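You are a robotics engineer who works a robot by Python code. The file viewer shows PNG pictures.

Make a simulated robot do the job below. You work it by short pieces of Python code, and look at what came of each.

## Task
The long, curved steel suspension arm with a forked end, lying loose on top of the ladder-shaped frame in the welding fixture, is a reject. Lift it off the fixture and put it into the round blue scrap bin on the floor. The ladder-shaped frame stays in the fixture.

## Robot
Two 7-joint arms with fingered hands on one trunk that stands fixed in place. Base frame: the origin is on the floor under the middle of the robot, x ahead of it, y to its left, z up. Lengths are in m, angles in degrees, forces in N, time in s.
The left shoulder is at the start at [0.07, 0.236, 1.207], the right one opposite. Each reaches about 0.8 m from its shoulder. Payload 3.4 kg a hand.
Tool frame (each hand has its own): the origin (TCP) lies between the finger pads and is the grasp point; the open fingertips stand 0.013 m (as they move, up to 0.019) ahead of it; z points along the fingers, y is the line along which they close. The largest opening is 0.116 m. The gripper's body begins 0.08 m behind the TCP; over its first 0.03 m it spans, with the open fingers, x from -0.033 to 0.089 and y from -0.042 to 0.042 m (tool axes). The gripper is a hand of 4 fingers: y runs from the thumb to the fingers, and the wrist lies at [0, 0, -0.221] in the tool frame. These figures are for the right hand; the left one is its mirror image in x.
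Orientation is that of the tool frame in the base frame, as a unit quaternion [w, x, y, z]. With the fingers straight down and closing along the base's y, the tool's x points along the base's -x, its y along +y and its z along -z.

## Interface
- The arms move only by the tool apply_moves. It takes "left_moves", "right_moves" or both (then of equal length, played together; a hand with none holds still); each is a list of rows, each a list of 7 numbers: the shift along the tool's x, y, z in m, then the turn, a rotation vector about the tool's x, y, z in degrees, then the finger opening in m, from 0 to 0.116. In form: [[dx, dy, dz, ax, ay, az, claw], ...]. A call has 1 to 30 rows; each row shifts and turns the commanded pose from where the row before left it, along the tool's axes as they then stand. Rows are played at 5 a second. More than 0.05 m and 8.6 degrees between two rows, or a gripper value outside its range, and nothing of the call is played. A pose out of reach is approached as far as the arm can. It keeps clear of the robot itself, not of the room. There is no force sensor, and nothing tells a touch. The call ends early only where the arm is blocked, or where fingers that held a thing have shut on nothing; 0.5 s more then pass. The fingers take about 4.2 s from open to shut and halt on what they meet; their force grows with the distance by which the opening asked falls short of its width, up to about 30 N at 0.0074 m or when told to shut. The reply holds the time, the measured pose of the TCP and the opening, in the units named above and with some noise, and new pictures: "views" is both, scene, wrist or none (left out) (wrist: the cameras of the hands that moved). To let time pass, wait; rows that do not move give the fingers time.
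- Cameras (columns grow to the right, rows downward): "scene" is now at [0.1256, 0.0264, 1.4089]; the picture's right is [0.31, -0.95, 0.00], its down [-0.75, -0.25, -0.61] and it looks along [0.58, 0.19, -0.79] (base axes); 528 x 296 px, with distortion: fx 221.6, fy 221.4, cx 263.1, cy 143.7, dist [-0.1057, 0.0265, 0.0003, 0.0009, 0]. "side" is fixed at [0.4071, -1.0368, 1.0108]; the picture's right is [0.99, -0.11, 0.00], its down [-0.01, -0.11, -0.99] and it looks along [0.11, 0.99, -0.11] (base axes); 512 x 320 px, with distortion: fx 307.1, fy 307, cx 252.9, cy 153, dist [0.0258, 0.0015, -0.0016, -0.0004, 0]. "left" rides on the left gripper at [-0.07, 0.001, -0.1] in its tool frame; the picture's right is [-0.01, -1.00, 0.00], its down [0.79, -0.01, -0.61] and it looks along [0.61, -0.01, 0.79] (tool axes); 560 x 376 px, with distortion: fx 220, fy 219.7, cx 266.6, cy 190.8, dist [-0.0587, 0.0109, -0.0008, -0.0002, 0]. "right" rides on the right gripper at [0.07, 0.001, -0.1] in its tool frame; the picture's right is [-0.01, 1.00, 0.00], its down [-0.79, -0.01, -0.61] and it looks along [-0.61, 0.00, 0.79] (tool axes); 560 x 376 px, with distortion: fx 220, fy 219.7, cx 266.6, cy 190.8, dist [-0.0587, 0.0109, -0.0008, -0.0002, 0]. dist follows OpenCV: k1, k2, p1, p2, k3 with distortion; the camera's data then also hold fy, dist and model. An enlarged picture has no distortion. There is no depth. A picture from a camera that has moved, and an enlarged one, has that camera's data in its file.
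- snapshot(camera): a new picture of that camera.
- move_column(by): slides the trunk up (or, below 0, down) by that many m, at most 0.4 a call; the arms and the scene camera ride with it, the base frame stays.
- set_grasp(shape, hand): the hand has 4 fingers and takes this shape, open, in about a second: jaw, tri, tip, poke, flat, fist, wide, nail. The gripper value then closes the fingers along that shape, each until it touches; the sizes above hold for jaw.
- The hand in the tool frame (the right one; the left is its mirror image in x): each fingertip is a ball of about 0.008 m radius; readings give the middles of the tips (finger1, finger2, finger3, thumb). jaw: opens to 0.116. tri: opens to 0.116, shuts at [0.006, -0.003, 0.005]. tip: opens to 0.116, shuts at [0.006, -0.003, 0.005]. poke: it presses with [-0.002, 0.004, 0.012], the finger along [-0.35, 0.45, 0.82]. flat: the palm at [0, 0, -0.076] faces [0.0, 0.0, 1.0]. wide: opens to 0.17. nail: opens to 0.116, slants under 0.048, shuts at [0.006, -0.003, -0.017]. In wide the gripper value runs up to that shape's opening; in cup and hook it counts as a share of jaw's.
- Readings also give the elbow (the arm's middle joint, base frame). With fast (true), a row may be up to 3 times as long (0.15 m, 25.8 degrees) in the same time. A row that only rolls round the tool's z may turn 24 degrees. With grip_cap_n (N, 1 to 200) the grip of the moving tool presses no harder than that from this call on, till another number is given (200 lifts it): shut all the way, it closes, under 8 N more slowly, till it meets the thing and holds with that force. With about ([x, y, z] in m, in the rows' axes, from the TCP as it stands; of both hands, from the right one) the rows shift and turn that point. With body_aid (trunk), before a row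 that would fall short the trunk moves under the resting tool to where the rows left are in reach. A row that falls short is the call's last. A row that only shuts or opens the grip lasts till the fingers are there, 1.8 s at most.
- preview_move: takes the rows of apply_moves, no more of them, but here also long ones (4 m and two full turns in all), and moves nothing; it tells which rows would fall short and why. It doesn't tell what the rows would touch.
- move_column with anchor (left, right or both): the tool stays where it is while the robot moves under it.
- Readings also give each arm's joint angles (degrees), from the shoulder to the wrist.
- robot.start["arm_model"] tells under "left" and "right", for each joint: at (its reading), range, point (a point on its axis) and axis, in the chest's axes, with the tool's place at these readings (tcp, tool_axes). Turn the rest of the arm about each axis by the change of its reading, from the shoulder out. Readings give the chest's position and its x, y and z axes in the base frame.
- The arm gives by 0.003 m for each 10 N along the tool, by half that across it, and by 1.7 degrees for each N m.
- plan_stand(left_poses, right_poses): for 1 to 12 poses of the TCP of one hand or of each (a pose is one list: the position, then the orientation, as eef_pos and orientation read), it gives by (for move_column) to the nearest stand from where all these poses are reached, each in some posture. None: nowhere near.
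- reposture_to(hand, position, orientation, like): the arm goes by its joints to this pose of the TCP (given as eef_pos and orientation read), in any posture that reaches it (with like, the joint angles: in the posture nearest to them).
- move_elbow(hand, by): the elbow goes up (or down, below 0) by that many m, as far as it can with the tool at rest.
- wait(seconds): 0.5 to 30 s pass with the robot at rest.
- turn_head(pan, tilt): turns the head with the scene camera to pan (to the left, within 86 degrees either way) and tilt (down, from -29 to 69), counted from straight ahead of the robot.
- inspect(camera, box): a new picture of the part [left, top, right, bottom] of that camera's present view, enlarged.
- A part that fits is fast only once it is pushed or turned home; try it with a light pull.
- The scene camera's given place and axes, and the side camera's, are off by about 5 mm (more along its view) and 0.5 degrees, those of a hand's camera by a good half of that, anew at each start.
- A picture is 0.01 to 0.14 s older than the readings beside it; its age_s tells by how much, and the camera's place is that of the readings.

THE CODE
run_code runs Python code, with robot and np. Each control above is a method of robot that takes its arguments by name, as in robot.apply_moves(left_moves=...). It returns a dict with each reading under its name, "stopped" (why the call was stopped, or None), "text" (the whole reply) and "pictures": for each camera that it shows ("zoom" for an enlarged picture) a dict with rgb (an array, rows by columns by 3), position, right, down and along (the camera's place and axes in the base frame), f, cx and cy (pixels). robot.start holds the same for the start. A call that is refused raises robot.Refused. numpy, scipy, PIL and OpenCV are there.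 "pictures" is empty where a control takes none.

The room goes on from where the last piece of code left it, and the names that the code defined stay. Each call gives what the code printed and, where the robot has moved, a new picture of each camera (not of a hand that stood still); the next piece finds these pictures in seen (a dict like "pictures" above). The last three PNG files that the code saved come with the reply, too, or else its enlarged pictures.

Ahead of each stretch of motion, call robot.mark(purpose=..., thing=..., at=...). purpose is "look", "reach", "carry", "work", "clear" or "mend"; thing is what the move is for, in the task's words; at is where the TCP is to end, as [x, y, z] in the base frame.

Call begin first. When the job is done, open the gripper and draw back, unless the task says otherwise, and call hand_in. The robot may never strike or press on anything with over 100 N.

Request:
begin()

```text
The code runs in /workdir/runs/start0.
t: 0.0
left_eef_pos: [0.2395, 0.3654, 1.2642]
left_orientation: [0.0, 0.0, 1.0, 0.0]
left_width: 0.116
left_shape: jaw
left_fingertips: [[-0.0186, 0.0661, 0.0044], [0.019, 0.0663, 0.0053], [0.0193, -0.0654, 0.0053], [-0.0194, -0.0663, 0.0051]]
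left_joint angles: [41.9, 123.0, 2.0, 117.4, -41.7, 115.2, -63.6]
left_elbow: [-0.0087, 0.4676, 1.3397]
right_eef_pos: [0.4076, 0.0589, 1.3238]
right_orientation: [0.0, 0.0, 1.0, 0.0]
right_width: 0.1159
right_shape: jaw
right_fingertips: [[0.0191, 0.0659, 0.0048], [-0.0192, 0.0657, 0.0052], [-0.019, -0.0655, 0.0052], [0.0195, -0.0663, 0.0044]]
right_joint angles: [136.9, -9.4, -93.5, 42.2, 131.8, -115.1, -30.2]
right_elbow: [0.2483, -0.1645, 1.3997]
trunk travel left (down, up): [-0.714, 0.226]
chest position: [0.002, 0.0028, 1.2068]
chest axes: [[1.0, 0.0, -0.0015], [0.0, 1.0, -0.0017], [0.0015, 0.0017, 1.0]]
head pan, tilt: [18.1, 52.1]
at 0 s; pictures: scene, right, left, side
```

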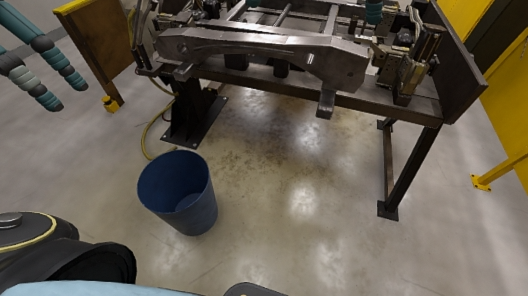

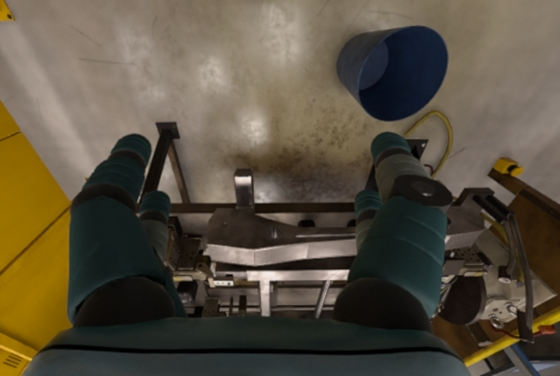

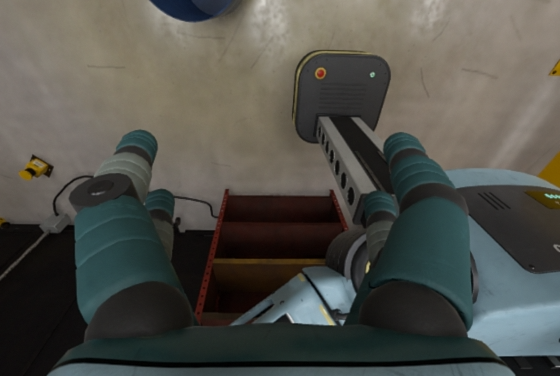

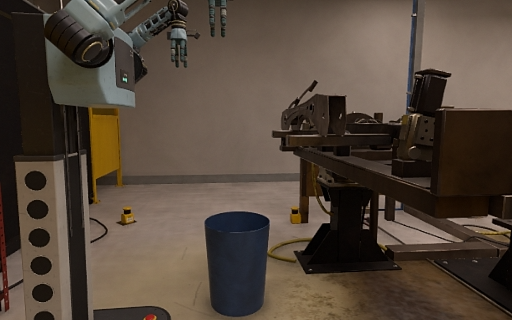

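```python
from PIL import Image
print(robot.start.keys())
print(robot.start['arm_model'])
for k,v in robot.start['pictures'].items():
    print(k,{a:b for a,b in v.items() if a!='rgb'})
a=robot.inspect(camera='scene',box=[130,0,400,150])
print({a:b for a,b in a['pictures']['zoom'].items() if a!='rgb'}, a['pictures']['zoom']['rgb'].shape)
b=robot.inspect(camera='side',box=[256,60,416,180])
c=robot.inspect(camera='right',box=[170,160,400,320])
```

```text
dict_keys(['stopped', 'text', 't', 'left_eef_pos', 'left_orientation', 'left_width', 'left_shape', 'left_fingertips', 'left_joint angles', 'left_elbow', 'right_eef_pos', 'right_orientation', 'right_width', 'right_shape', 'right_fingertips', 'right_joint angles', 'right_elbow', 'trunk travel left (down, up)', 'chest position', 'chest axes', 'head pan, tilt', 'pictures', 'arm_model'])
{'left': {'at': [41.91, 122.97, 2.0, 117.39, -41.68, 115.16, -63.63], 'range': [[-66.0, 170.0], [-23.0, 147.0], [-147.0, 147.0], [2.0, 144.0], [-164.0, 164.0], [-115.0, 115.0], [-172.0, 172.0]], 'point': [[0.0681, 0.1672, 0.0005], [0.0681, 0.2341, 0.0006], [0.0383, 0.3028, 0.0339], [-0.0107, 0.4627, 0.1314], [0.0682, 0.4446, 0.1922], [0.2353, 0.3613, 0.2802], [0.2354, 0.3615, 0.2252]], 'axis': [[0.0, -1.0, -0.0017], [0.7432, -0.0011, 0.6691], [0.3641, -0.8383, -0.4059], [0.5869, 0.5449, -0.5988], [-0.8096, 0.4035, -0.4263], [0.4445, 0.8957, 0.0037], [-0.0027, -0.0028, 1.0]], 'slides': [False, False, False, False, False, False, False], 'tcp': [0.2358, 0.362, 0.0588], 'tool_axes': [[-1.0, 0.0005, -0.0027], [0.0005, 1.0, 0.0028], [0.0027, 0.0028, -1.0]]}, 'right': {'at': [136.91, -9.35, -93.51, 42.16, 131.75, -115.09, -30.24], 'range': [[-66.0, 170.0], [-23.0, 147.0], [-147.0, 147.0], [2.0, 144.0], [-164.0, 164.0], [-115.0, 115.0], [-172.0, 172.0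]], 'point': [[0.0681, -0.1712, -0.0001], [0.0681, -0.2381, -0.0002], [0.1233, -0.2249, 0.059], [0.2503, -0.1658, 0.1927], [0.3088, -0.1078, 0.2516], [0.4026, 0.0534, 0.34], [0.4028, 0.0536, 0.285]], 'axis': [[0.0, -1.0, -0.0017], [0.7313, 0.0011, -0.682], [0.673, 0.1613, 0.7219], [-0.7367, 0.0592, 0.6736], [0.4546, 0.7808, 0.4286], [0.864, -0.5034, 0.0007], [0.0031, 0.004, -1.0]], 'slides': [False, False, False, False, False, False, False], 'tcp': [0.4033, 0.0543, 0.1186], 'tool_axes': [[-1.0, -0.0002, -0.0031], [-0.0002, 1.0, 0.004], [0.0031, 0.004, -1.0]]}}
scene {'position': array([0.1256, 0.0264, 1.4089]), 'right': array([ 0.3111, -0.9504,  0.0011]), 'down': array([-0.7504, -0.2464, -0.6133]), 'along': array([ 0.5832,  0.19  , -0.7898]), 'f': 221.6, 'cx': 263.1, 'cy': 143.7, 'fy': 221.4, 'dist': array([-0.1057,  0.0265,  0.0003,  0.0009,  0.    ]), 'model': 'radial', 'age_s': 0.027}
right {'position': array([0.3398, 0.0564, 1.4247]), 'right': array([1.05e-02, 1.00e+00, 9.00e-04]), 'down': array([ 0.7941, -0.0089,  0.6077]), 'along': array([ 0.6075, -0.0057, -0.7943]), 'f': 220.0, 'cx': 266.6, 'cy': 190.8, 'fy': 219.7, 'dist': array([-0.0587,  0.0109, -0.0008, -0.0002,  0.    ]), 'model': 'radial', 'age_s': 0.054}
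left {'position': array([0.3086, 0.3661, 1.3632]), 'right': array([ 0.009 , -1.    ,  0.0013]), 'down': array([-0.7949, -0.0063,  0.6067]), 'along': array([-0.6067, -0.0065, -0.7949]), 'f': 220.0, 'cx': 266.6, 'cy': 190.8, 'fy': 219.7, 'dist': array([-0.0587,  0.0109, -0.0008, -0.0002,  0.    ]), 'model': 'radial', 'age_s': 0.021}
side {'position': array([ 0.4071, -1.0368,  1.0108]), 'right': array([ 0.9938, -0.1109,  0.    ]), 'down': array([-0.0118, -0.1062, -0.9943]), 'along': array([ 0.1103,  0.9881, -0.1068]), 'f': 307.1, 'cx': 252.9, 'cy': 153.0, 'fy': 307.0, 'dist': array([ 0.0258,  0.0015, -0.0016, -0.0004,  0.    ]), 'model': 'radial', 'age_s': 0.038}
{'position': array([0.1256, 0.0264, 1.4089]), 'right': array([ 0.3111, -0.9504,  0.0011]), 'down': array([-0.7504, -0.2464, -0.6133]), 'along': array([ 0.5832,  0.19  , -0.7898]), 'f': 400.7, 'cx': 260.8, 'cy': 282.9, 'age_s': 0.027} (296, 528, 3)
at 0 s; pictures: 002_zoom.png, 003_zoom.png, 004_zoom.png
```

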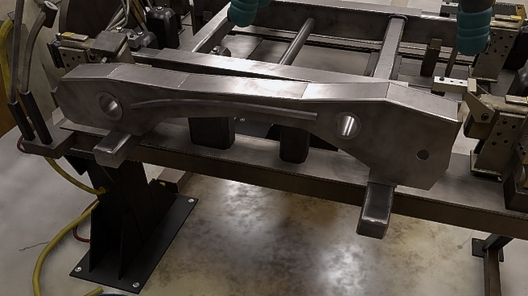

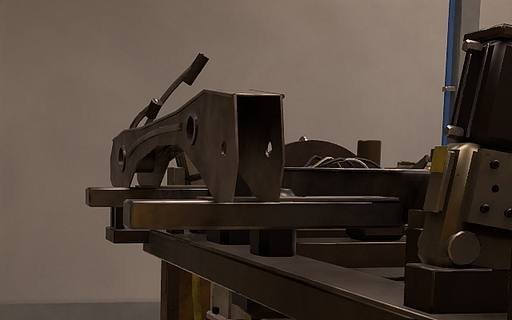

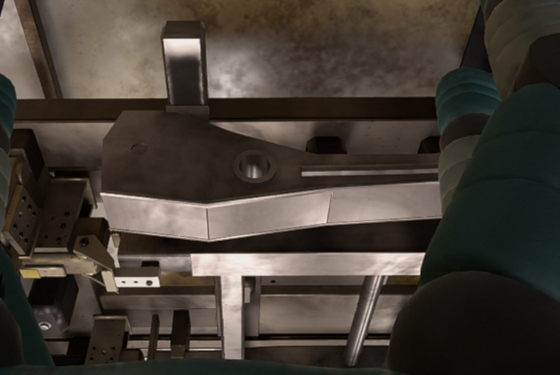

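```python
import cv2
def up(p,name,s=2):
    im=Image.fromarray(p['rgb']); im=im.resize((im.width*s,im.height*s),Image.LANCZOS); im.save(name)
def ray(p,u,v):
    if 'dist' in p and p.get('dist') is not None:
        K=np.array([[p['f'],0,p['cx']],[0,p.get('fy',p['f']),p['cy']],[0,0,1]])
        x,y=cv2.undistortPoints(np.array([[[u,v]]],float),K,np.array(p['dist'],float))[0,0]
    else:
        x=(u-p['cx'])/p['f'];y=(v-p['cy'])/p.get('fy',p['f'])
    d=np.array(p['along'])+x*np.array(p['right'])+y*np.array(p['down'])
    return np.array(p['position']),d/np.linalg.norm(d)
def proj(p,P):
    q=np.array(P,float)-p['position']
    c=np.array([q@p['right'],q@p['down'],q@p['along']])
    K=np.array([[p['f'],0,p['cx']],[0,p.get('fy',p['f']),p['cy']],[0,0,1]])
    d=np.array(p['dist'],float) if p.get('dist') is not None else np.zeros(5)
    return cv2.projectPoints(c.reshape(1,1,3),np.zeros(3),np.zeros(3),K,d)[0][0,0]
def tri(*rs):
    A=np.zeros((3,3));b=np.zeros(3)
    for o,d in rs:
        M=np.eye(3)-np.outer(d,d);A+=M;b+=M@o
    P=np.linalg.solve(A,b)
    return P,[float(np.linalg.norm(np.cross(P-o,d))) for o,d in rs]
def plane(r,ax,val):
    o,d=r;return o+d*(val-o[ax])/d[ax]
Z={}
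Z['s1']=robot.inspect(camera='scene',box=[260,10,400,125])['pictures']['zoom']
Z['s2']=robot.inspect(camera='scene',box=[140,0,280,100])['pictures']['zoom']
Z['d1']=robot.inspect(camera='side',box=[266,80,366,160])['pictures']['zoom']
for k in ['s1','s2','d1']:
    print(k,Z[k]['rgb'].shape); up(Z[k],k+'.png')
```

```text
s1 (296, 528, 3)
s2 (296, 528, 3)
d1 (320, 512, 3)
at 0 s; pictures: s1.png, s2.png, d1.png
```

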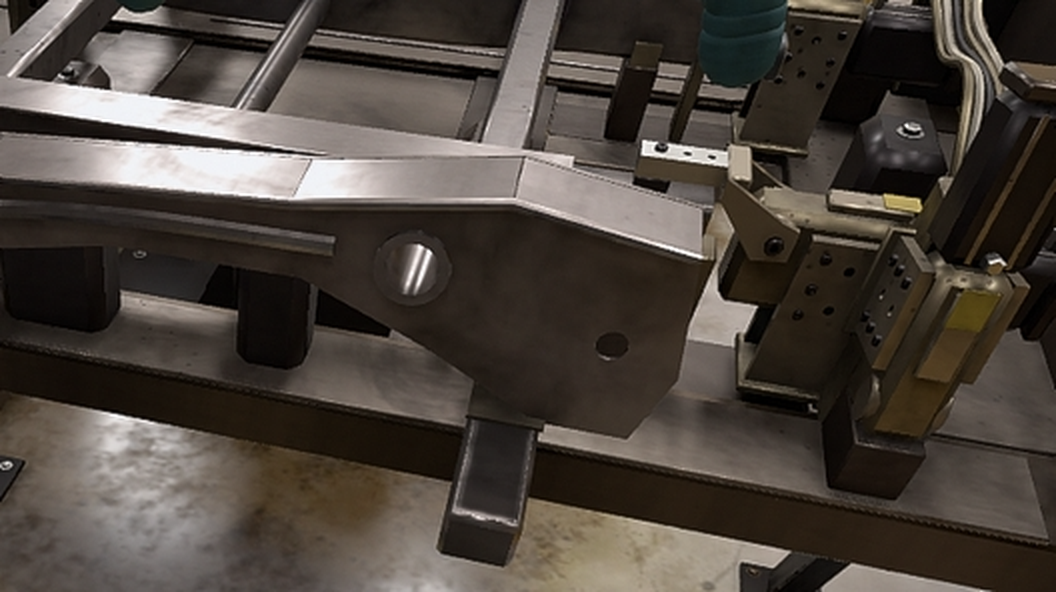

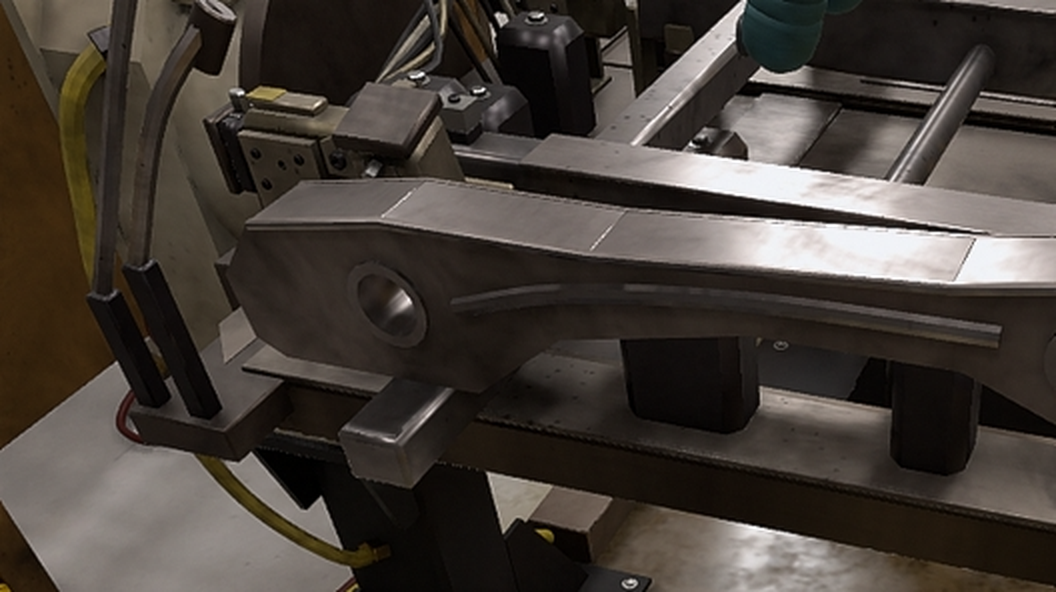

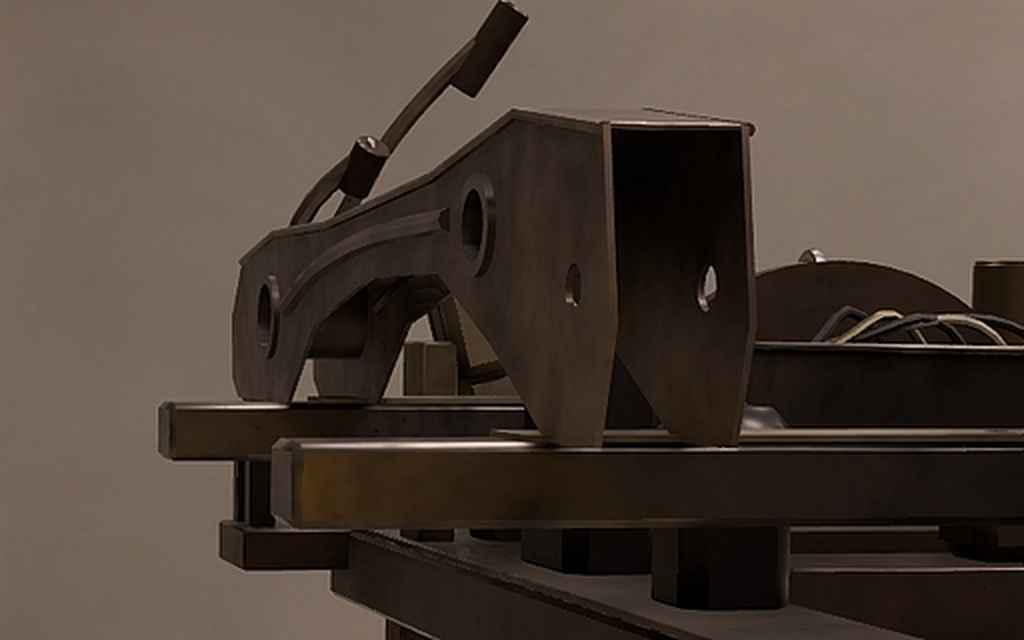

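```python
def R(k,u,v,s=2): return ray(Z[k],(u+.5)/s-.5,(v+.5)/s-.5)
F={'bigholeR':(('s1',413,267),('d1',473,224)),
'small':(('s1',612,346),('d1',573,285)),
'endTF':(('s1',702,260),('d1',606,124)),
'endTB':(('s1',703,209),('d1',750,125)),
'peakF':(('s1',516,201),('d1',513,110)),
'peakB':(('s1',525,156),('d1',645,108)),
'holeL':(('s2',386,304),('d1',265,316)),
'LTF':(('s2',246,225),('d1',240,260)),
'LbendF':(('s2',382,218),('d1',271,233)),
'railR':(('s1',485,520),('d1',287,441)),
'railL':(('s2',372,438),('d1',167,404)),
'botR':(('s1',628,438),('d1',600,446)),
'kneeR':(('s1',678,378),('d1',617,335)),
'bend2':(('s1',295,198),('d1',432,176)),
}
for k,(a,b) in F.items():
    P,e=tri(R(*a),R(*b));print(k,P.round(4),np.round(e,4))
Z['b1']=robot.inspect(camera='scene',box=[120,140,240,245])['pictures']['zoom']
Z['b2']=robot.inspect(camera='side',box=[180,200,300,320])['pictures']['zoom']
Z['r1']=robot.inspect(camera='right',box=[190,160,370,300])['pictures']['zoom']
for k in ['b1','b2','r1']: up(Z[k],k+'.png')
```

```text
bigholeR [0.7467 0.0807 1.0526] [0.0023 0.0023]
small [ 0.7493 -0.0498  1.0224] [0.0028 0.0028]
endTF [ 0.7506 -0.0806  1.0851] [0.0029 0.0029]
endTB [ 0.8104 -0.0798  1.0852] [0.003 0.003]
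peakF [0.7488 0.0296 1.1011] [0.0013 0.0013]
peakB [0.8086 0.031  1.1012] [0.0029 0.0029]
holeL [0.7476 0.5391 1.0094] [0.0044 0.0044]
LTF [0.7493 0.6305 1.047 ] [0.0051 0.0051]
LbendF [0.7493 0.525  1.0639] [0.0022 0.0022]
railR [ 6.412e-01 -8.000e-04  9.569e-01] [0.0026 0.0026]
railL [0.6814 0.5285 0.9533] [0.0046 0.0046]
botR [ 0.7509 -0.0806  0.9575] [0.0034 0.0034]
kneeR [ 0.7531 -0.095   1.0039] [0.0008 0.0008]
bend2 [0.7506 0.1607 1.0803] [0.0009 0.0009]
at 0 s; pictures: b1.png, b2.png, r1.png
```

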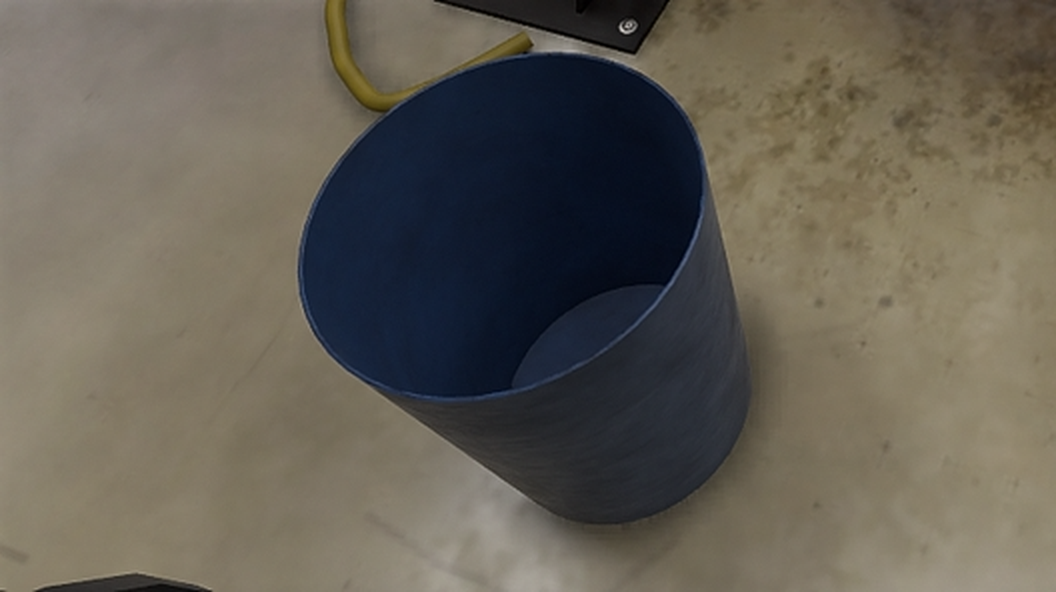

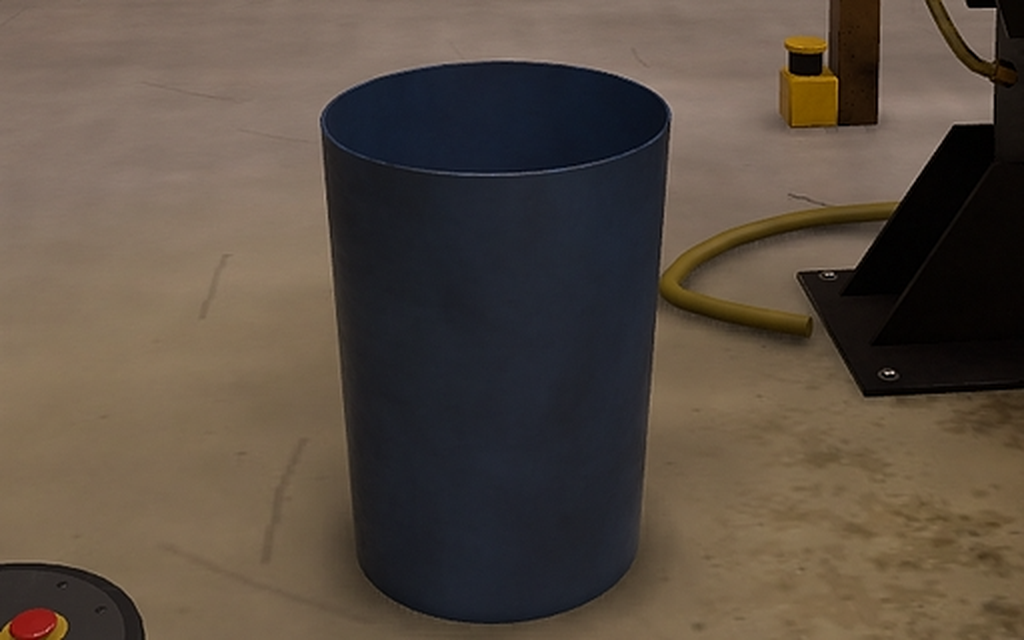

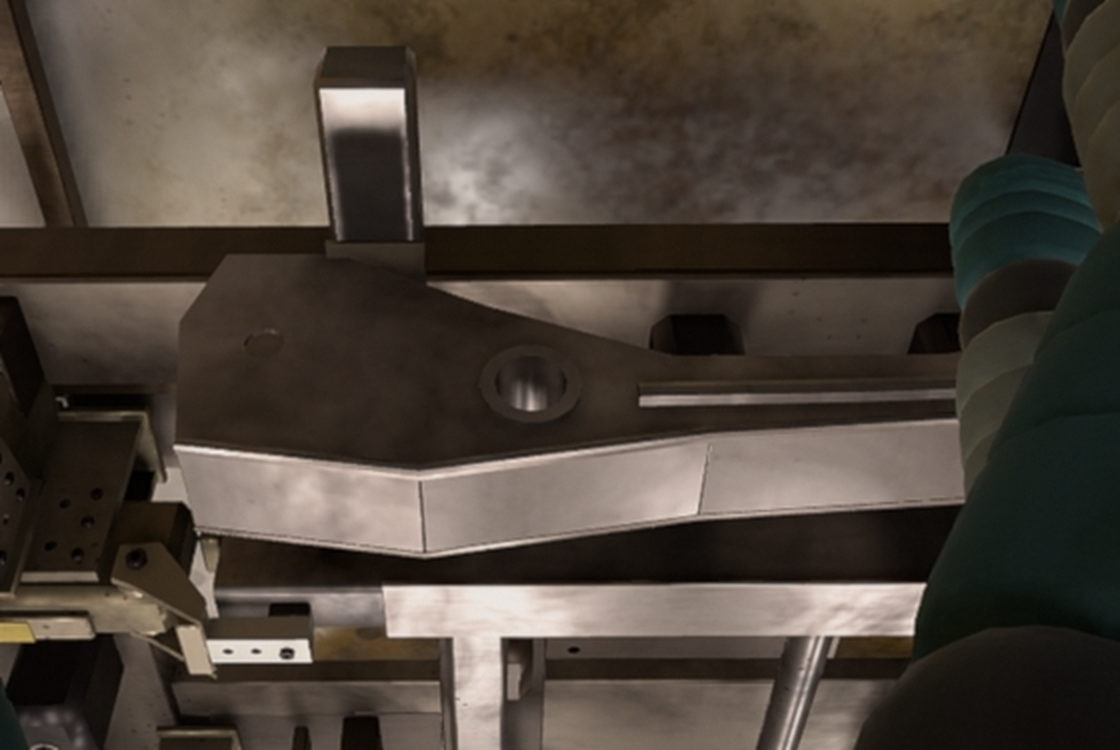

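```python
from scipy.optimize import least_squares
rim1=[(299,270),(320,192),(385,112),(470,68),(555,53),(640,75),(690,125),(704,185),(680,268),(620,340),(540,384),(460,399),(380,387),(325,345)]
rim2=[(321,120),(400,73),(495,61),(600,73),(671,118),(600,163),(497,176),(390,163)]
def res(p):
    out=[]
    for k,l in (('b1',rim1),('b2',rim2)):
        for u,v in l:
            P=plane(R(k,u,v),2,p[2]); out.append((np.hypot(P[0]-p[0],P[1]-p[1])-p[3])*(1 if k=='b1' else .5))
    return out
s=least_squares(res,[.5,.5,.5,.15]);print(s.x,np.round(s.fun,3))
for u,v in [(357,550),(497,622),(638,550)]: print(plane(R('b2',u,v),2,0))
# rectified face view
def ortho(p,xs,y0=-.15,y1=.7,z0=.9,z1=1.15,res=.0007):
    ys=np.arange(y1,y0,-res);zs=np.arange(z1,z0,-res)
    Y,Zz=np.meshgrid(ys,zs);P=np.stack([np.full_like(Y,xs),Y,Zz],-1)-p['position']
    w=P@p['along'];u=P@p['right']/w*p['f']+p['cx'];v=P@p['down']/w*p['f']+p['cy']
    return cv2.remap(p['rgb'],u.astype('f4'),v.astype('f4'),cv2.INTER_CUBIC)
o1=ortho(Z['s1'],.75);o2=ortho(Z['s2'],.75)
o=np.where((o1.sum(-1)>0)[...,None]&(np.arange(o1.shape[1])>750)[None,:,None],o1,o2)
o=(255*(o/255.)**.6).astype('u1').copy()
for y in np.arange(-.1,.7,.05):
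    u=int((.7-y)/.0007);cv2.line(o,(u,0),(u,12),(255,255,0));cv2.putText(o,'%.2f'%y,(u-15,26),0,.4,(255,255,0))
for z in np.arange(.95,1.15,.05):
    v=int((1.15-z)/.0007);cv2.line(o,(0,v),(12,v),(255,255,0));cv2.putText(o,'%.2f'%z,(14,v+4),0,.4,(255,255,0))
Image.fromarray(o).save('o.png');print(o.shape)
# cross member behind
print('cross', tri(R('s1',573,156),R('r1',387,637)))
print('peakF',tri(R('s1',516,201),R('r1',420,470),R('d1',513,110)))
print('peakB',tri(R('s1',525,156),R('r1',425,556),R('d1',645,108)))
for z in [.97,.98,.99,1.0,1.01]:
    print(z,plane(R('r1',385,586),2,z),plane(R('r1',387,637),2,z),plane(R('s1',573,156),2,z))
print(plane(R('d1',900,347),0,.9),plane(R('d1',900,347),1,.0))
```

```text
[0.48557116 0.6112215  0.45579195 0.17802895] [ 0.002  0.     0.001 -0.003 -0.003 -0.003 -0.001 -0.     0.     0.002
  0.001  0.     0.002  0.001 -0.008 -0.005  0.003  0.004  0.009  0.005
  0.    -0.008]
[0.35459496 0.59235319 0.        ]
[0.49197907 0.45830146 0.        ]
[0.64464813 0.55998561 0.        ]
(358, 1215, 3)
cross (array([ 1.10037995, -0.01402668,  0.97650009]), [0.00957270571662866, 0.00957270571662888])
peakF (array([0.74963245, 0.02660018, 1.10281361]), [0.004559757345662252, 0.0057221131854035216, 0.001373094838261934])
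peakB (array([0.80955896, 0.0272762 , 1.10372657]), [0.006987280009421834, 0.007640943001949773, 0.0009142435353900623])
0.97 [ 1.05577806 -0.02155061  0.97      ] [ 1.12079316 -0.02429271  0.97      ] [ 1.1033694  -0.00584889  0.97      ]
0.98 [ 1.04003189 -0.01983628  0.98      ] [ 1.10361715 -0.02251807  0.98      ] [ 1.08109167 -0.00511412  0.98      ]
0.99 [ 1.02428573 -0.01812195  0.99      ] [ 1.08644114 -0.02074344  0.99      ] [ 1.05881395 -0.00437936  0.99      ]
1.0 [ 1.00853957 -0.01640762  1.        ] [ 1.06926513 -0.0189688   1.        ] [ 1.03653622 -0.00364459  1.        ]
1.01 [ 0.9927934  -0.01469329  1.01      ] [ 1.05208912 -0.01719417  1.01      ] [ 1.01425849 -0.00290983  1.01      ]
[ 0.9        -0.03542752  0.99906789] [0.91743829 0.         0.99865282]
at 0 s; pictures: o.png
```

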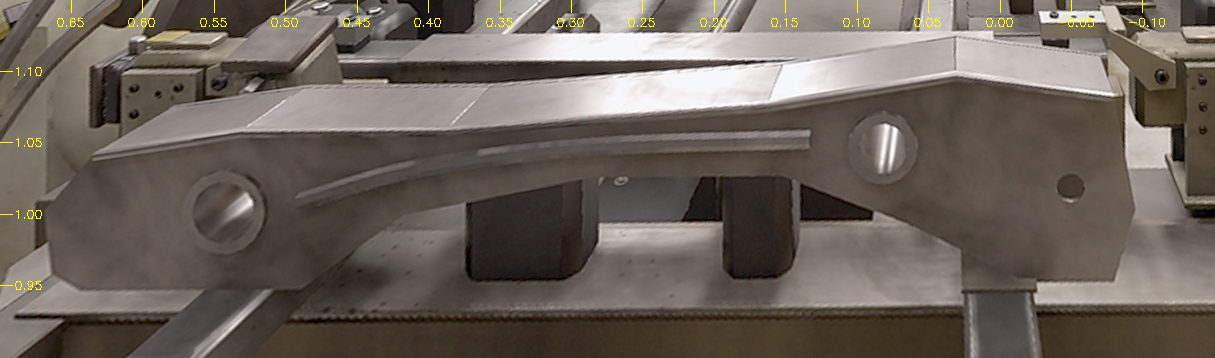

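```python
def upg(p,name,s=2,g=.55):
    im=Image.fromarray((255*(p['rgb']/255.)**g).astype('u1')); im=im.resize((im.width*s,im.height*s),Image.LANCZOS); im.save(name)
Z['d2']=robot.inspect(camera='side',box=[274,95,338,145])['pictures']['zoom']; upg(Z['d2'],'d2.png')
Z['d3']=robot.inspect(camera='side',box=[90,0,250,100])['pictures']['zoom']; upg(Z['d3'],'d3.png',g=.8)
Z['s3']=robot.inspect(camera='scene',box=[30,0,260,170])['pictures']['zoom']; upg(Z['s3'],'s3.png',g=.7)
print('torch tip',tri(R('s2',213,12),R('d1',372,147)))
print('torch block corner',tri(R('s2',226,432),R('d1',243,532)))
# centroid estimate from rectified outline
out=np.array([(93,157),(247,128),(450,130),(770,103),(955,74),(1115,97),(1134,208),(1115,281),(1020,281),(865,195),(800,175),(570,176),(400,217),(300,290),(78,290),(52,272),(48,205)],float)
yz=np.c_[.7-out[:,0]*.0007,1.15-out[:,1]*.0007+.003]
def pa(p):
    x,y=p.T;x1,y1=np.roll(x,-1),np.roll(y,-1);c=x*y1-x1*y;A=c.sum()/2
    return abs(A),((x+x1)*c).sum()/6/A,((y+y1)*c).sum()/6/A
print(yz.round(3),pa(yz))
```

```text
torch tip (array([0.85739112, 0.69505866, 1.12777626]), [0.005510255902241433, 0.005510255902241171])
torch block corner (array([0.77959888, 0.76144791, 0.84876938]), [0.006062985448800112, 0.006062985448799877])
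[[ 0.635  1.043]
 [ 0.527  1.063]
 [ 0.385  1.062]
 [ 0.161  1.081]
 [ 0.031  1.101]
 [-0.081  1.085]
 [-0.094  1.007]
 [-0.081  0.956]
 [-0.014  0.956]
 [ 0.094  1.016]
 [ 0.14   1.03 ]
 [ 0.301  1.03 ]
 [ 0.42   1.001]
 [ 0.49   0.95 ]
 [ 0.645  0.95 ]
 [ 0.664  0.963]
 [ 0.666  1.009]] (np.float64(0.06149916499999995), np.float64(0.273123690825721), np.float64(1.0264462631349))
at 0 s; pictures: d2.png, d3.png, s3.png
```

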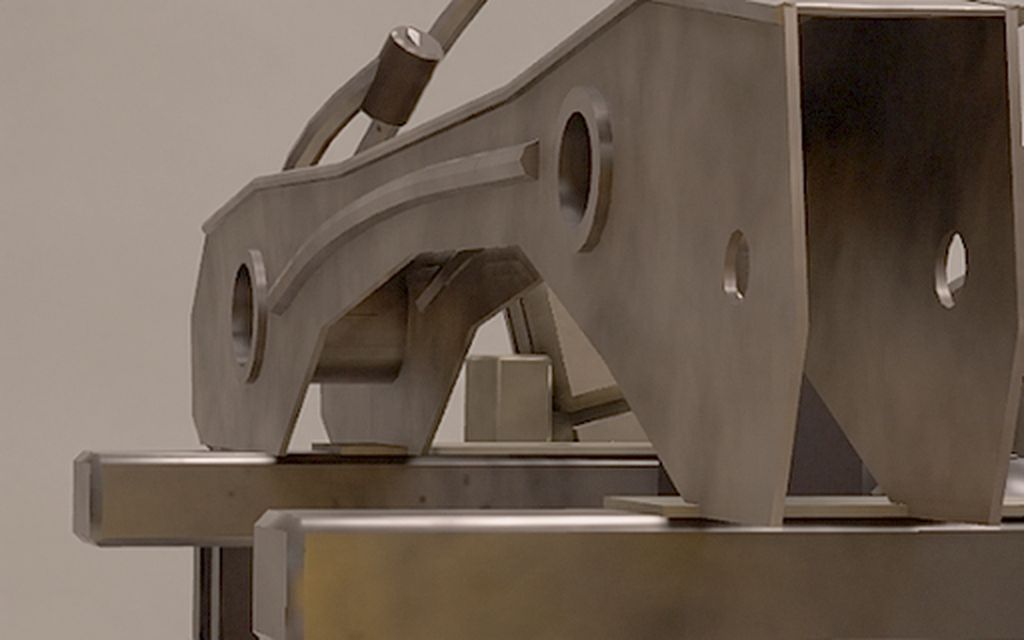

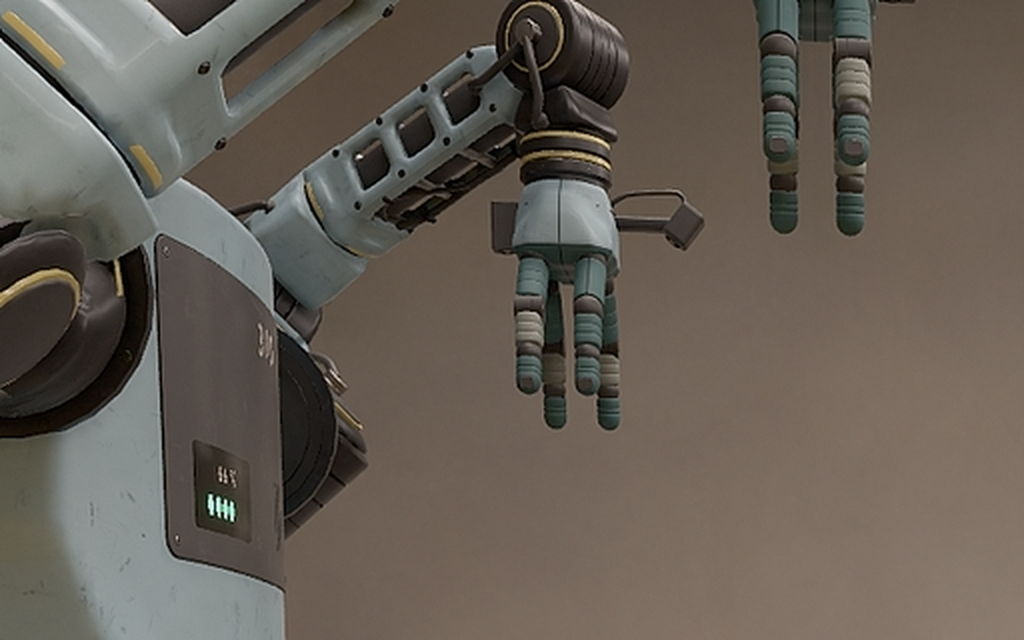

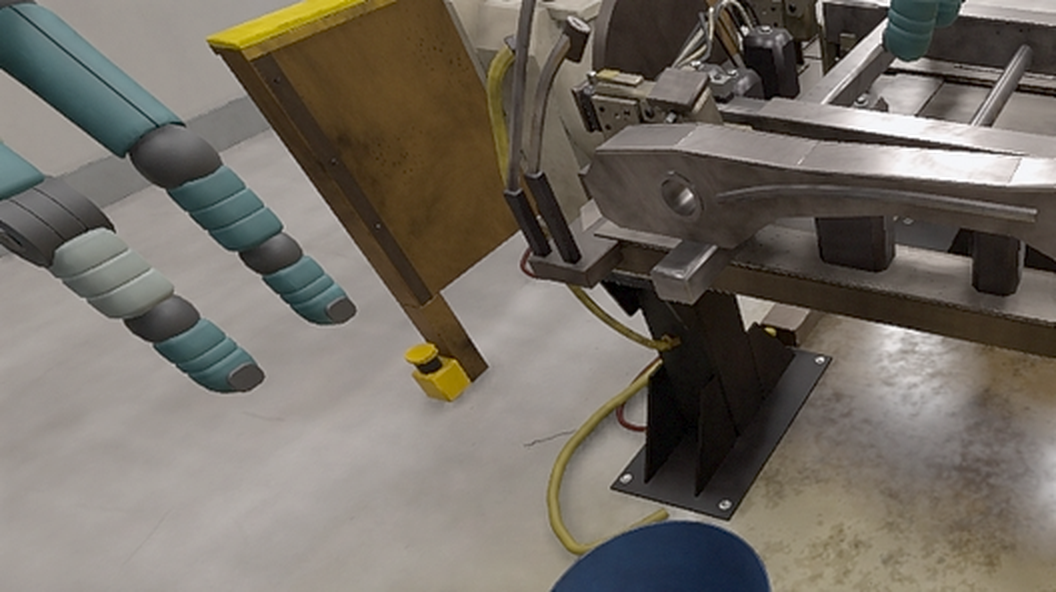

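```python
pl=robot.start['pictures']['left']
upg(pl,'l.png',g=.7)
from scipy.spatial.transform import Rotation as Rot
def q2R(q): return Rot.from_quat([q[1],q[2],q[3],q[0]]).as_matrix()
def R2q(M):
    q=Rot.from_matrix(M).as_quat();return [q[3],q[0],q[1],q[2]]
p0=np.array(robot.start['left_eef_pos']);R0=q2R(robot.start['left_orientation'])
# fingers in s3
for nm,pts,xx in (('A',[(335,308),(270,255),(175,155),(20,20)],p0[0]+.019),('B',[(240,375),(163,315),(50,225)],p0[0]+.019)):
    for u,v in pts:
        for x in (p0[0]+.019,p0[0]-.019):
            print(nm,(R0.T@(plane(R('s3',u,v),0,x)-p0)).round(3),end=' ')
        print()
for u,v in [(139,143),(133,160),(105,193),(135,320),(400,145),(408,160),(428,200),(410,320),(160,203),(380,205)]:
    print(u,v,[(R0.T@(plane(ray(pl,u,v),0,p0[0]+s)-p0)).round(3) for s in (.019,-.019)])
Z['s4']=robot.inspect(camera='scene',box=[0,0,130,130])['pictures']['zoom']; upg(Z['s4'],'s4.png',g=.8)
```

```text
A [-0.019 -0.06   0.013] A [ 0.019 -0.14  -0.032] 
A [-0.019 -0.048 -0.007] A [ 0.019 -0.131 -0.046] 
A [-0.019 -0.044 -0.041] A [ 0.019 -0.128 -0.07 ] 
A [-0.019 -0.026 -0.075] A [ 0.019 -0.116 -0.095] 
B [-0.019  0.054  0.077] B [ 0.019 -0.058  0.014] 
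B [-0.019  0.066  0.045] B [ 0.019 -0.05  -0.009] 
B [-0.019  0.078  0.005] B [ 0.019 -0.041 -0.038] 
139 143 [array([-0.019,  0.068,  0.008]), array([0.019, 0.119, 0.089])]
133 160 [array([-0.019,  0.062, -0.01 ]), array([0.019, 0.109, 0.057])]
105 193 [array([-0.019,  0.061, -0.035]), array([0.019, 0.107, 0.013])]
135 320 [array([-0.019,  0.029, -0.08 ]), array([ 0.019,  0.05 , -0.065])]
400 145 [array([-0.019, -0.072,  0.008]), array([ 0.019, -0.127,  0.089])]
408 160 [array([-0.019, -0.068, -0.008]), array([ 0.019, -0.12 ,  0.06 ])]
428 200 [array([-0.019, -0.06 , -0.038]), array([ 0.019, -0.105,  0.008])]
410 320 [array([-0.019, -0.031, -0.08 ]), array([ 0.019, -0.055, -0.065])]
160 203 [array([-0.019,  0.038, -0.041]), array([0.019, 0.066, 0.003])]
380 205 [array([-0.019, -0.04 , -0.041]), array([ 0.019, -0.071,  0.003])]
at 0 s; pictures: l.png, s4.png
```

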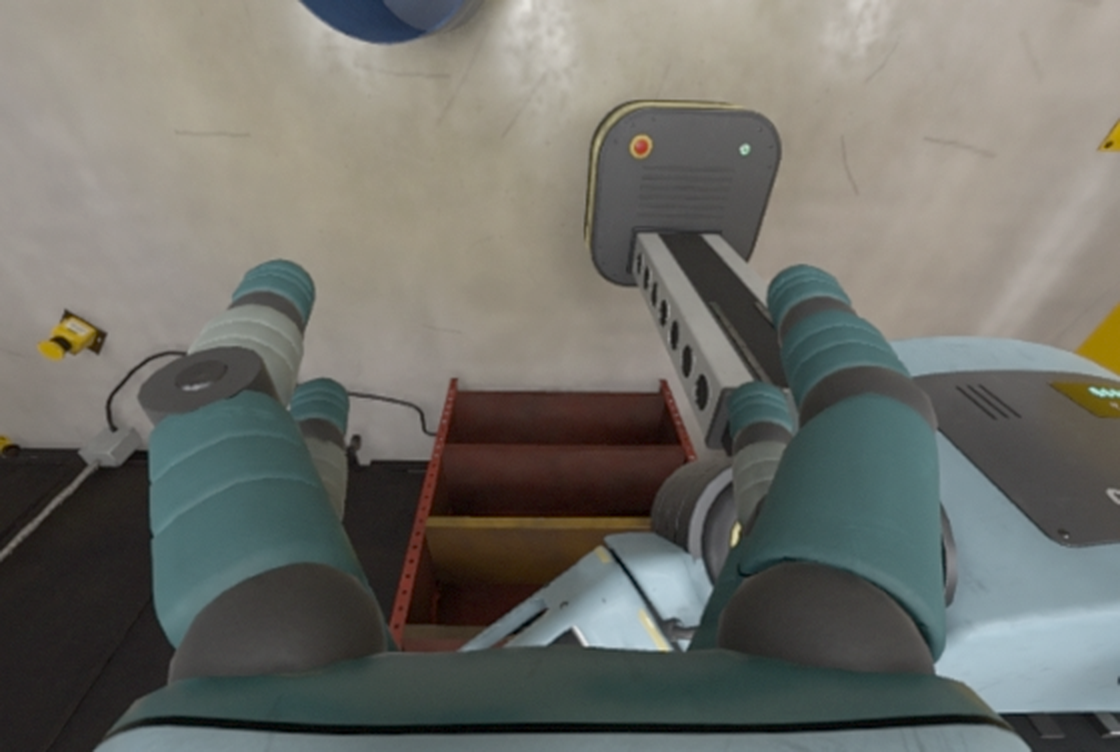

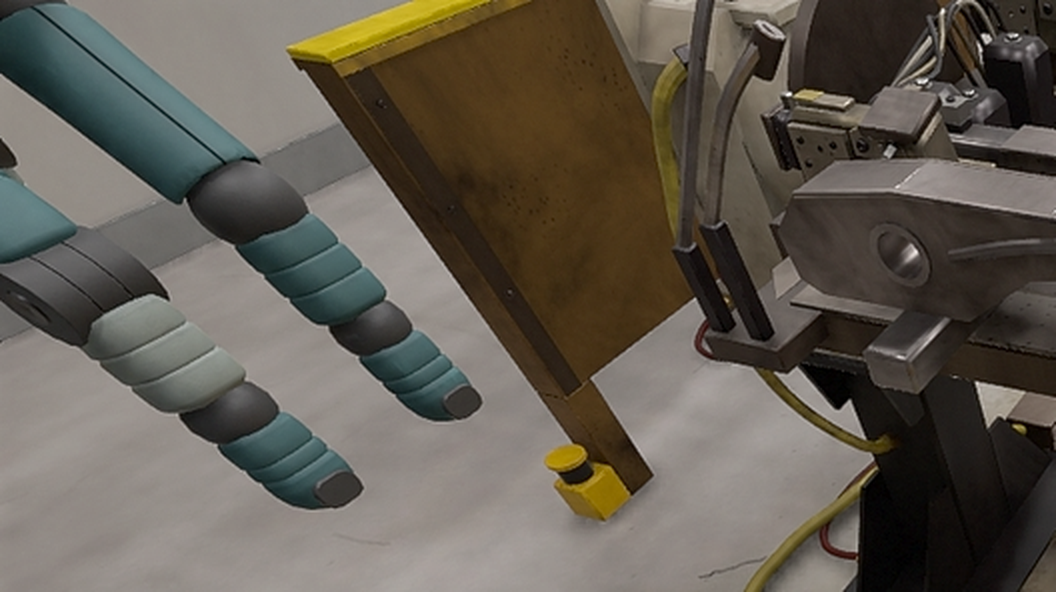

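```python
AM=robot.start['arm_model']['left']
at=np.array(AM['at']);PT=np.array(AM['point']);AX=np.array(AM['axis']);RG=np.array(AM['range'])
def fk(q,chest=np.array(robot.start['chest position'])):
    M=np.eye(3);t=np.zeros(3);pts=[];axs=[]
    for i in range(7):
        pts.append(M@PT[i]+t+chest);axs.append(M@AX[i])
        r=Rot.from_rotvec(AX[i]/np.linalg.norm(AX[i])*np.radians(q[i]-at[i])).as_matrix()
        t=M@(PT[i]-r@PT[i])+t;M=M@r
    return M@np.array(AM['tcp'])+t+chest, M@np.array(AM['tool_axes']).T, np.array(pts),np.array(axs)
p,M,pts,_=fk(at);print(p,pts.round(3))
for e in (2,10,20,30,45,60):
    q=at.copy();q[3]=e;_,_,pts,_=fk(q);print(e,np.linalg.norm(pts[5]-pts[1]))
def RX(a):return Rot.from_euler('x',a,degrees=True).as_matrix()
def RY(a):return Rot.from_euler('y',a,degrees=True).as_matrix()
def RZ(a):return Rot.from_euler('z',a,degrees=True).as_matrix()
Rf=RY(-90)@R0  # pointing +x, camera on top
print(Rf.round(2))
def torows(p,M,poses):
    rows=[]
    for P,N,w in poses:
        rows.append([*map(float,M.T@(np.array(P)-p)),*map(float,Rot.from_matrix(M.T@N).as_rotvec(degrees=True)),float(w)])
        p,M=np.array(P),N
    return rows
for case,sg in (('A',1),('B',-1)):
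    for cam in ('up','low'):
        roll=90*sg*(1 if cam=='up' else -1)
        Rg=RZ(10*sg)@RX(roll)@Rf
        G=np.array([.811,.28,1.05])
        Rv=RZ(45)@RX(-90*sg)@Rg
        Rp=RZ(50)@RY(25)@RX(-90*sg)@Rg
        poses=[([.45,.36,1.12],RZ(5*sg)@RY(45)@RX(roll/2)@Rf,.116),(G-.13*Rg[:,2],Rg,.116),(G,Rg,.116),(G+[0,0,.07],Rg,.116),([.6,.4,1.12],Rg,.116),([.57,.52,1.05],RZ(20)@RX(-45*sg)@Rg,.116),([.52,.65,.98],Rv,.116),([.55,.68,.85],Rp,.116)]
        r=robot.preview_move(left_moves=torows(p0,R0,poses))
        print(case,cam,'cam dir',(-Rg[:,0]).round(2),r['text'])
```

```text
[0.2378 0.3648 1.2656] [[ 0.07   0.17   1.207]
 [ 0.07   0.237  1.207]
 [ 0.04   0.306  1.241]
 [-0.009  0.466  1.338]
 [ 0.07   0.447  1.399]
 [ 0.237  0.364  1.487]
 [ 0.237  0.364  1.432]]
2 0.5778306514007139
10 0.5797281042131973
20 0.5781389793144635
30 0.5721617646307783
45 0.555077747964535
60 0.5285265367512192
[[-0.  0.  1.]
 [ 0.  1.  0.]
 [-1.  0. -0.]]
A up cam dir [ 0.17 -0.98  0.  ] left hand would fall short: row 2, 3, 4, 5, 6, 7, 8 (row 2: joint 5 at its end (1 is at the shoulder); short by 0.13 m and 30.0 degrees; another posture of the arm reaches the last pose; with body_aid the robot looks for a place from which the rows are in reach)
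left fingertips at the last pose, as now bent (base frame): [[0.508, 0.734, 0.863], [0.494, 0.717, 0.832], [0.596, 0.632, 0.832], [0.61, 0.649, 0.863]]
A low cam dir [-0.17  0.98  0.  ] left hand would fall short: row 2, 3, 4, 5, 6, 7, 8 (row 2: joint 5 at its end (1 is at the shoulder); short by 0.121 m and 30.0 degrees; another posture of the arm reaches the last pose; with body_aid the robot looks for a place from which the rows are in reach)
left fingertips at the last pose, as now bent (base frame): [[0.596, 0.632, 0.832], [0.61, 0.649, 0.863], [0.508, 0.734, 0.863], [0.494, 0.717, 0.832]]
B up cam dir [0.17 0.98 0.  ] left hand would fall short: row 8 (row 8: joint 5, 7 at its end (1 is at the shoulder); short by 0.111 m and 21.0 degrees; another posture of the arm reaches the last pose; with body_aid the robot looks for a place from which the rows are in reach)
left fingertips at the last pose, as now bent (base frame): [[0.508, 0.734, 0.863], [0.494, 0.717, 0.832], [0.596, 0.632, 0.832], [0.61, 0.649, 0.863]]
B low cam dir [-0.17 -0.98  0.  ] left hand would fall short: row 6, 7, 8 (row 6: joint 5, 7 at its end (1 is at the shoulder); short by 0.023 m and 8.0 degrees; another posture of the arm reaches the last pose; with body_aid the robot looks for a place from which the rows are in reach)
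left fingertips at the last pose, as now bent (base frame): [[0.596, 0.632, 0.832], [0.61, 0.649, 0.863], [0.508, 0.734, 0.863], [0.494, 0.717, 0.832]]
at 0 s; pictures: scene, side
```

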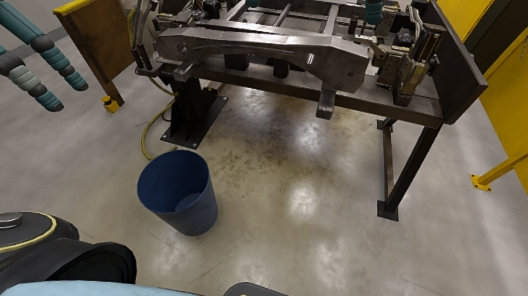

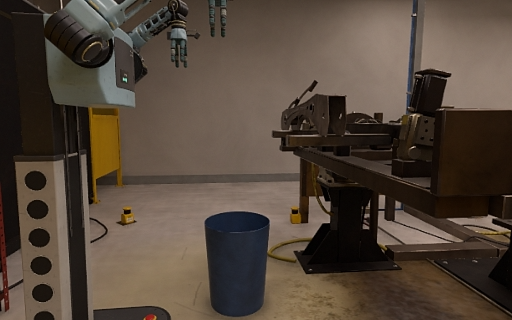

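```python
CH=np.array(robot.start['chest position'])
def swivel(pts):
    S,E,W=pts[1],pts[3],pts[5];a=(W-S)/np.linalg.norm(W-S)
    dn=np.array([0,0,-1.]);dn=dn-a*(dn@a);dn/=np.linalg.norm(dn);lf=np.cross(a,dn)
    e=E-S;return np.degrees(np.arctan2(e@lf,e@dn))  # 0 down, 90 out to the left, 180 up
def ik(P,N,sw,q0,dz=0,lim=False):
    def f(q):
        p,M,pts,_=fk(q,CH+[0,0,dz])
        return np.r_[(p-P)*100,Rot.from_matrix(M@N.T).as_rotvec()*20,((swivel(pts)-sw+180)%360-180)*.02]
    lo,hi=RG[:,0].copy(),RG[:,1].copy();lo[3]=12
    if not lim: lo[[4,6]]=-500;hi[[4,6]]=500
    s=least_squares(f,np.clip(q0,lo+.01,hi-.01),bounds=(lo,hi));return s.x,np.linalg.norm(s.fun[:6])
print('start swivel',swivel(fk(at)[2]))
def wrap(q):
    q=q.copy()
    if q[5]<0:q[5]*=-1;q[4]+=180;q[6]+=180
    q[[4,6]]=(q[[4,6]]+180)%360-180;return q
for case,sg in (('A',1),('B',-1)):
    for cam in ('up','low'):
        roll=90*sg*(1 if cam=='up' else -1)
        Rg=RZ(10*sg)@RX(roll)@Rf
        Rv=RZ(45)@RX(-90*sg)@Rg
        Rp=RZ(50)@RY(25)@RX(-90*sg)@Rg
        print(case,cam)
        for nm,P,N,dz in (('G',[.811,.28,1.05],Rg,0),('back',[.6,.4,1.12],Rg,0),('V',[.52,.65,.98],Rv,0),('P',[.55,.68,.34],Rp,-.46)):
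            o=[]
            for sw in (20,60,100,140):
                q,e=ik(np.array(P),N,sw,np.array([60,30,-sw*.5,50,0,40,0.]),dz)
                o.append('%s%s'%(wrap(q).round().astype(int),'' if e<.05 else '!'))
            print('  ',nm,*o)
```

```text
start swivel 94.49550176733327
A up
   G [  48    9  -18   51  127   18 -109] [ 59  23 -57  51 139  30 -82] [  78   27 -101   51  156   39  -58] [  94   17 -143   51  175   43  -35]
   back [   6   21   14  118 -170   38 -169] [   1   57   -2  118  169   38 -114] [ 107   83 -124  118  158   47  -67] [ 127   80 -147  118  157   49  -62]!
   V [  2  22  30  94 163  32 -55] [-11  50  11  94 157  42 -12] [ -6  81 -20  94 161  52  24] [ 110   83 -147   94  165   56   39]
   P [ 23  29  18  48 168  31 -54] [  23   45  -18   48 -180   32  -25] [  42   58  -69   48 -168   31    5] [  72   55 -131   48 -158   26   36]
A low
   G [ 48   9 -18  51 127  18  71] [ 59  23 -57  51 140  30  98] [  78   27 -101   51  156   39  122] [  94   17 -143   51  175   43  145]
   back [   6   21   14  118 -170   38   11] [  1  57  -2 118 170  38  66] [ 107   83 -125  118  158   47  113] [ 127   80 -147  118  157   49  118]!
   V [  2  22  30  94 163  32 125] [-11  50  11  94 157  42 168] [  -6   81  -20   94  161   52 -156] [ 110   83 -147   94  165   56 -141]
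   P [ 23  29  18  48 168  31 126] [  23   45  -18   48 -180   32  155] [  42   58  -69   48 -168   31 -175] [  72   55 -131   48 -158   26 -144]
B up
   G [ 49  15 -12  47 -92  12 -69] [ 58  29 -52  47  60   5 176] [ 77  33 -99  47 106  20 168] [  93   24 -143   47  129   33 -177]
   back [   7   25   23  109 -118   41  -31] [  -6   57   11  109 -124   14    4] [ -7  91 -10 109 118  19 149] [-27 125 -12 109 120  46 177]
   V [  2  22  30  94 163  32 -55] [-11  50  11  94 157  42 -12] [ -6  81 -20  94 161  52  24] [ 110   83 -147   94  165   56   39]
   P [ 23  29  18  48 168  31 -54] [  23   45  -18   48 -180   32  -25] [  42   58  -69   48 -168   31    5] [  72   55 -131   48 -158   26   36]
B low
   G [ 49  15 -12  47 -92  12 111] [ 58  29 -52  47  60   5  -4] [ 77  33 -99  47 106  20 -12] [  93   24 -143   47  129   33    3]
   back [   7   25   23  109 -118   41  149] [ 132   91 -147  109  119   17  -33]! [-66  90  50 109 119  18 -33] [-27 125 -12 109 120  46  -3]
   V [  2  22  30  94 163  32 125] [-11  50  11  94 157  42 168] [  -6   81  -20   94  161   52 -156] [ 110   83 -147   94  165   56 -141]
   P [ 23  29  18  48 168  31 126] [  23   45  -18   48 -180   32  155] [  42   58  -69   48 -168   31 -175] [  72   55 -131   48 -158   26 -144]
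at 0 s; pictures: none, as the robot has not moved
```

```python
Rg=RZ(10)@RX(-90)@Rf
Rg=RX(-2.4)@Rg   # half the taper of the waist
G=np.array([.811,.283,1.05])
PG=G-.15*Rg[:,2]
print(Rg.round(3),PG)
for sw in (60,75,90):
    q,e=ik(PG,Rg,sw,np.array([20,60,-30,100,-30,-40,-80.]),lim=True);print(sw,q.round(1),e)
    for s in np.linspace(0,1,9):
        p,M,pts,_=fk(at+(q-at)*s);print('   ',p.round(3),M[:,2].round(2),pts[3].round(2))
```

```text
[[ 0.174 -0.     0.985]
 [-0.984 -0.042  0.173]
 [ 0.041 -0.999 -0.007]] [0.66327884 0.25697562 1.05109074]
60 [ 34.6  43.3 -48.2 102.6 -32.2 -53.2 -94.3] 1.9701746681097975e-13
    [0.238 0.365 1.266] [ 0.  0. -1.] [-0.01  0.47  1.34]
    [0.324 0.321 1.246] [ 0.21 -0.36 -0.91] [0.02 0.49 1.31]
    [0.404 0.281 1.249] [ 0.38 -0.64 -0.67] [0.06 0.5  1.27]
    [0.477 0.258 1.26 ] [ 0.53 -0.77 -0.35] [0.09 0.51 1.23]
    [0.545 0.253 1.262] [ 0.67 -0.74 -0.06] [0.12 0.51 1.19]
    [0.604 0.261 1.243] [ 0.81 -0.57  0.14] [0.15 0.49 1.15]
    [0.648 0.27  1.197] [ 0.92 -0.33  0.21] [0.17 0.47 1.11]
    [0.669 0.271 1.129] [ 0.99 -0.07  0.15] [0.19 0.44 1.07]
    [0.663 0.257 1.051] [ 0.98  0.17 -0.01] [0.21 0.41 1.04]
75 [ 49.7  49.8 -67.9 102.6 -28.6 -58.9 -82.7] 2.963118734850319e-14
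    [0.238 0.365 1.266] [ 0.  0. -1.] [-0.01  0.47  1.34]
    [0.324 0.324 1.246] [ 0.22 -0.37 -0.9 ] [0.02 0.49 1.31]
    [0.405 0.289 1.248] [ 0.4  -0.64 -0.66] [0.05 0.5  1.27]
    [0.481 0.27  1.256] [ 0.56 -0.75 -0.35] [0.08 0.51 1.24]
    [0.551 0.267 1.254] [ 0.71 -0.7  -0.08] [0.11 0.51 1.2 ]
    [0.61  0.272 1.229] [ 0.84 -0.53  0.09] [0.14 0.5  1.17]
    [0.653 0.276 1.182] [ 0.94 -0.3   0.14] [0.17 0.48 1.14]
    [0.671 0.271 1.118] [ 0.99 -0.06  0.09] [0.2  0.46 1.11]
    [0.663 0.257 1.051] [ 0.98  0.17 -0.01] [0.23 0.43 1.09]
90 [ 68.8  52.  -91.6 102.6 -24.  -63.8 -71.4] 1.1231532349999541e-13
    [0.238 0.365 1.266] [ 0.  0. -1.] [-0.01  0.47  1.34]
    [0.324 0.327 1.245] [ 0.23 -0.38 -0.9 ] [0.01 0.49 1.3 ]
    [0.406 0.294 1.247] [ 0.41 -0.65 -0.64] [0.04 0.5  1.27]
    [0.485 0.277 1.252] [ 0.58 -0.74 -0.33] [0.07 0.51 1.24]
    [0.557 0.273 1.245] [ 0.73 -0.68 -0.08] [0.11 0.51 1.21]
    [0.616 0.273 1.214] [ 0.86 -0.51  0.05] [0.14 0.5  1.18]
    [0.657 0.27  1.163] [ 0.95 -0.29  0.07] [0.18 0.48 1.16]
    [0.673 0.264 1.104] [ 1.   -0.05  0.03] [0.22 0.46 1.15]
    [0.663 0.257 1.051] [ 0.98  0.17 -0.01] [0.25 0.43 1.14]
at 0 s; pictures: none, as the robot has not moved
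```

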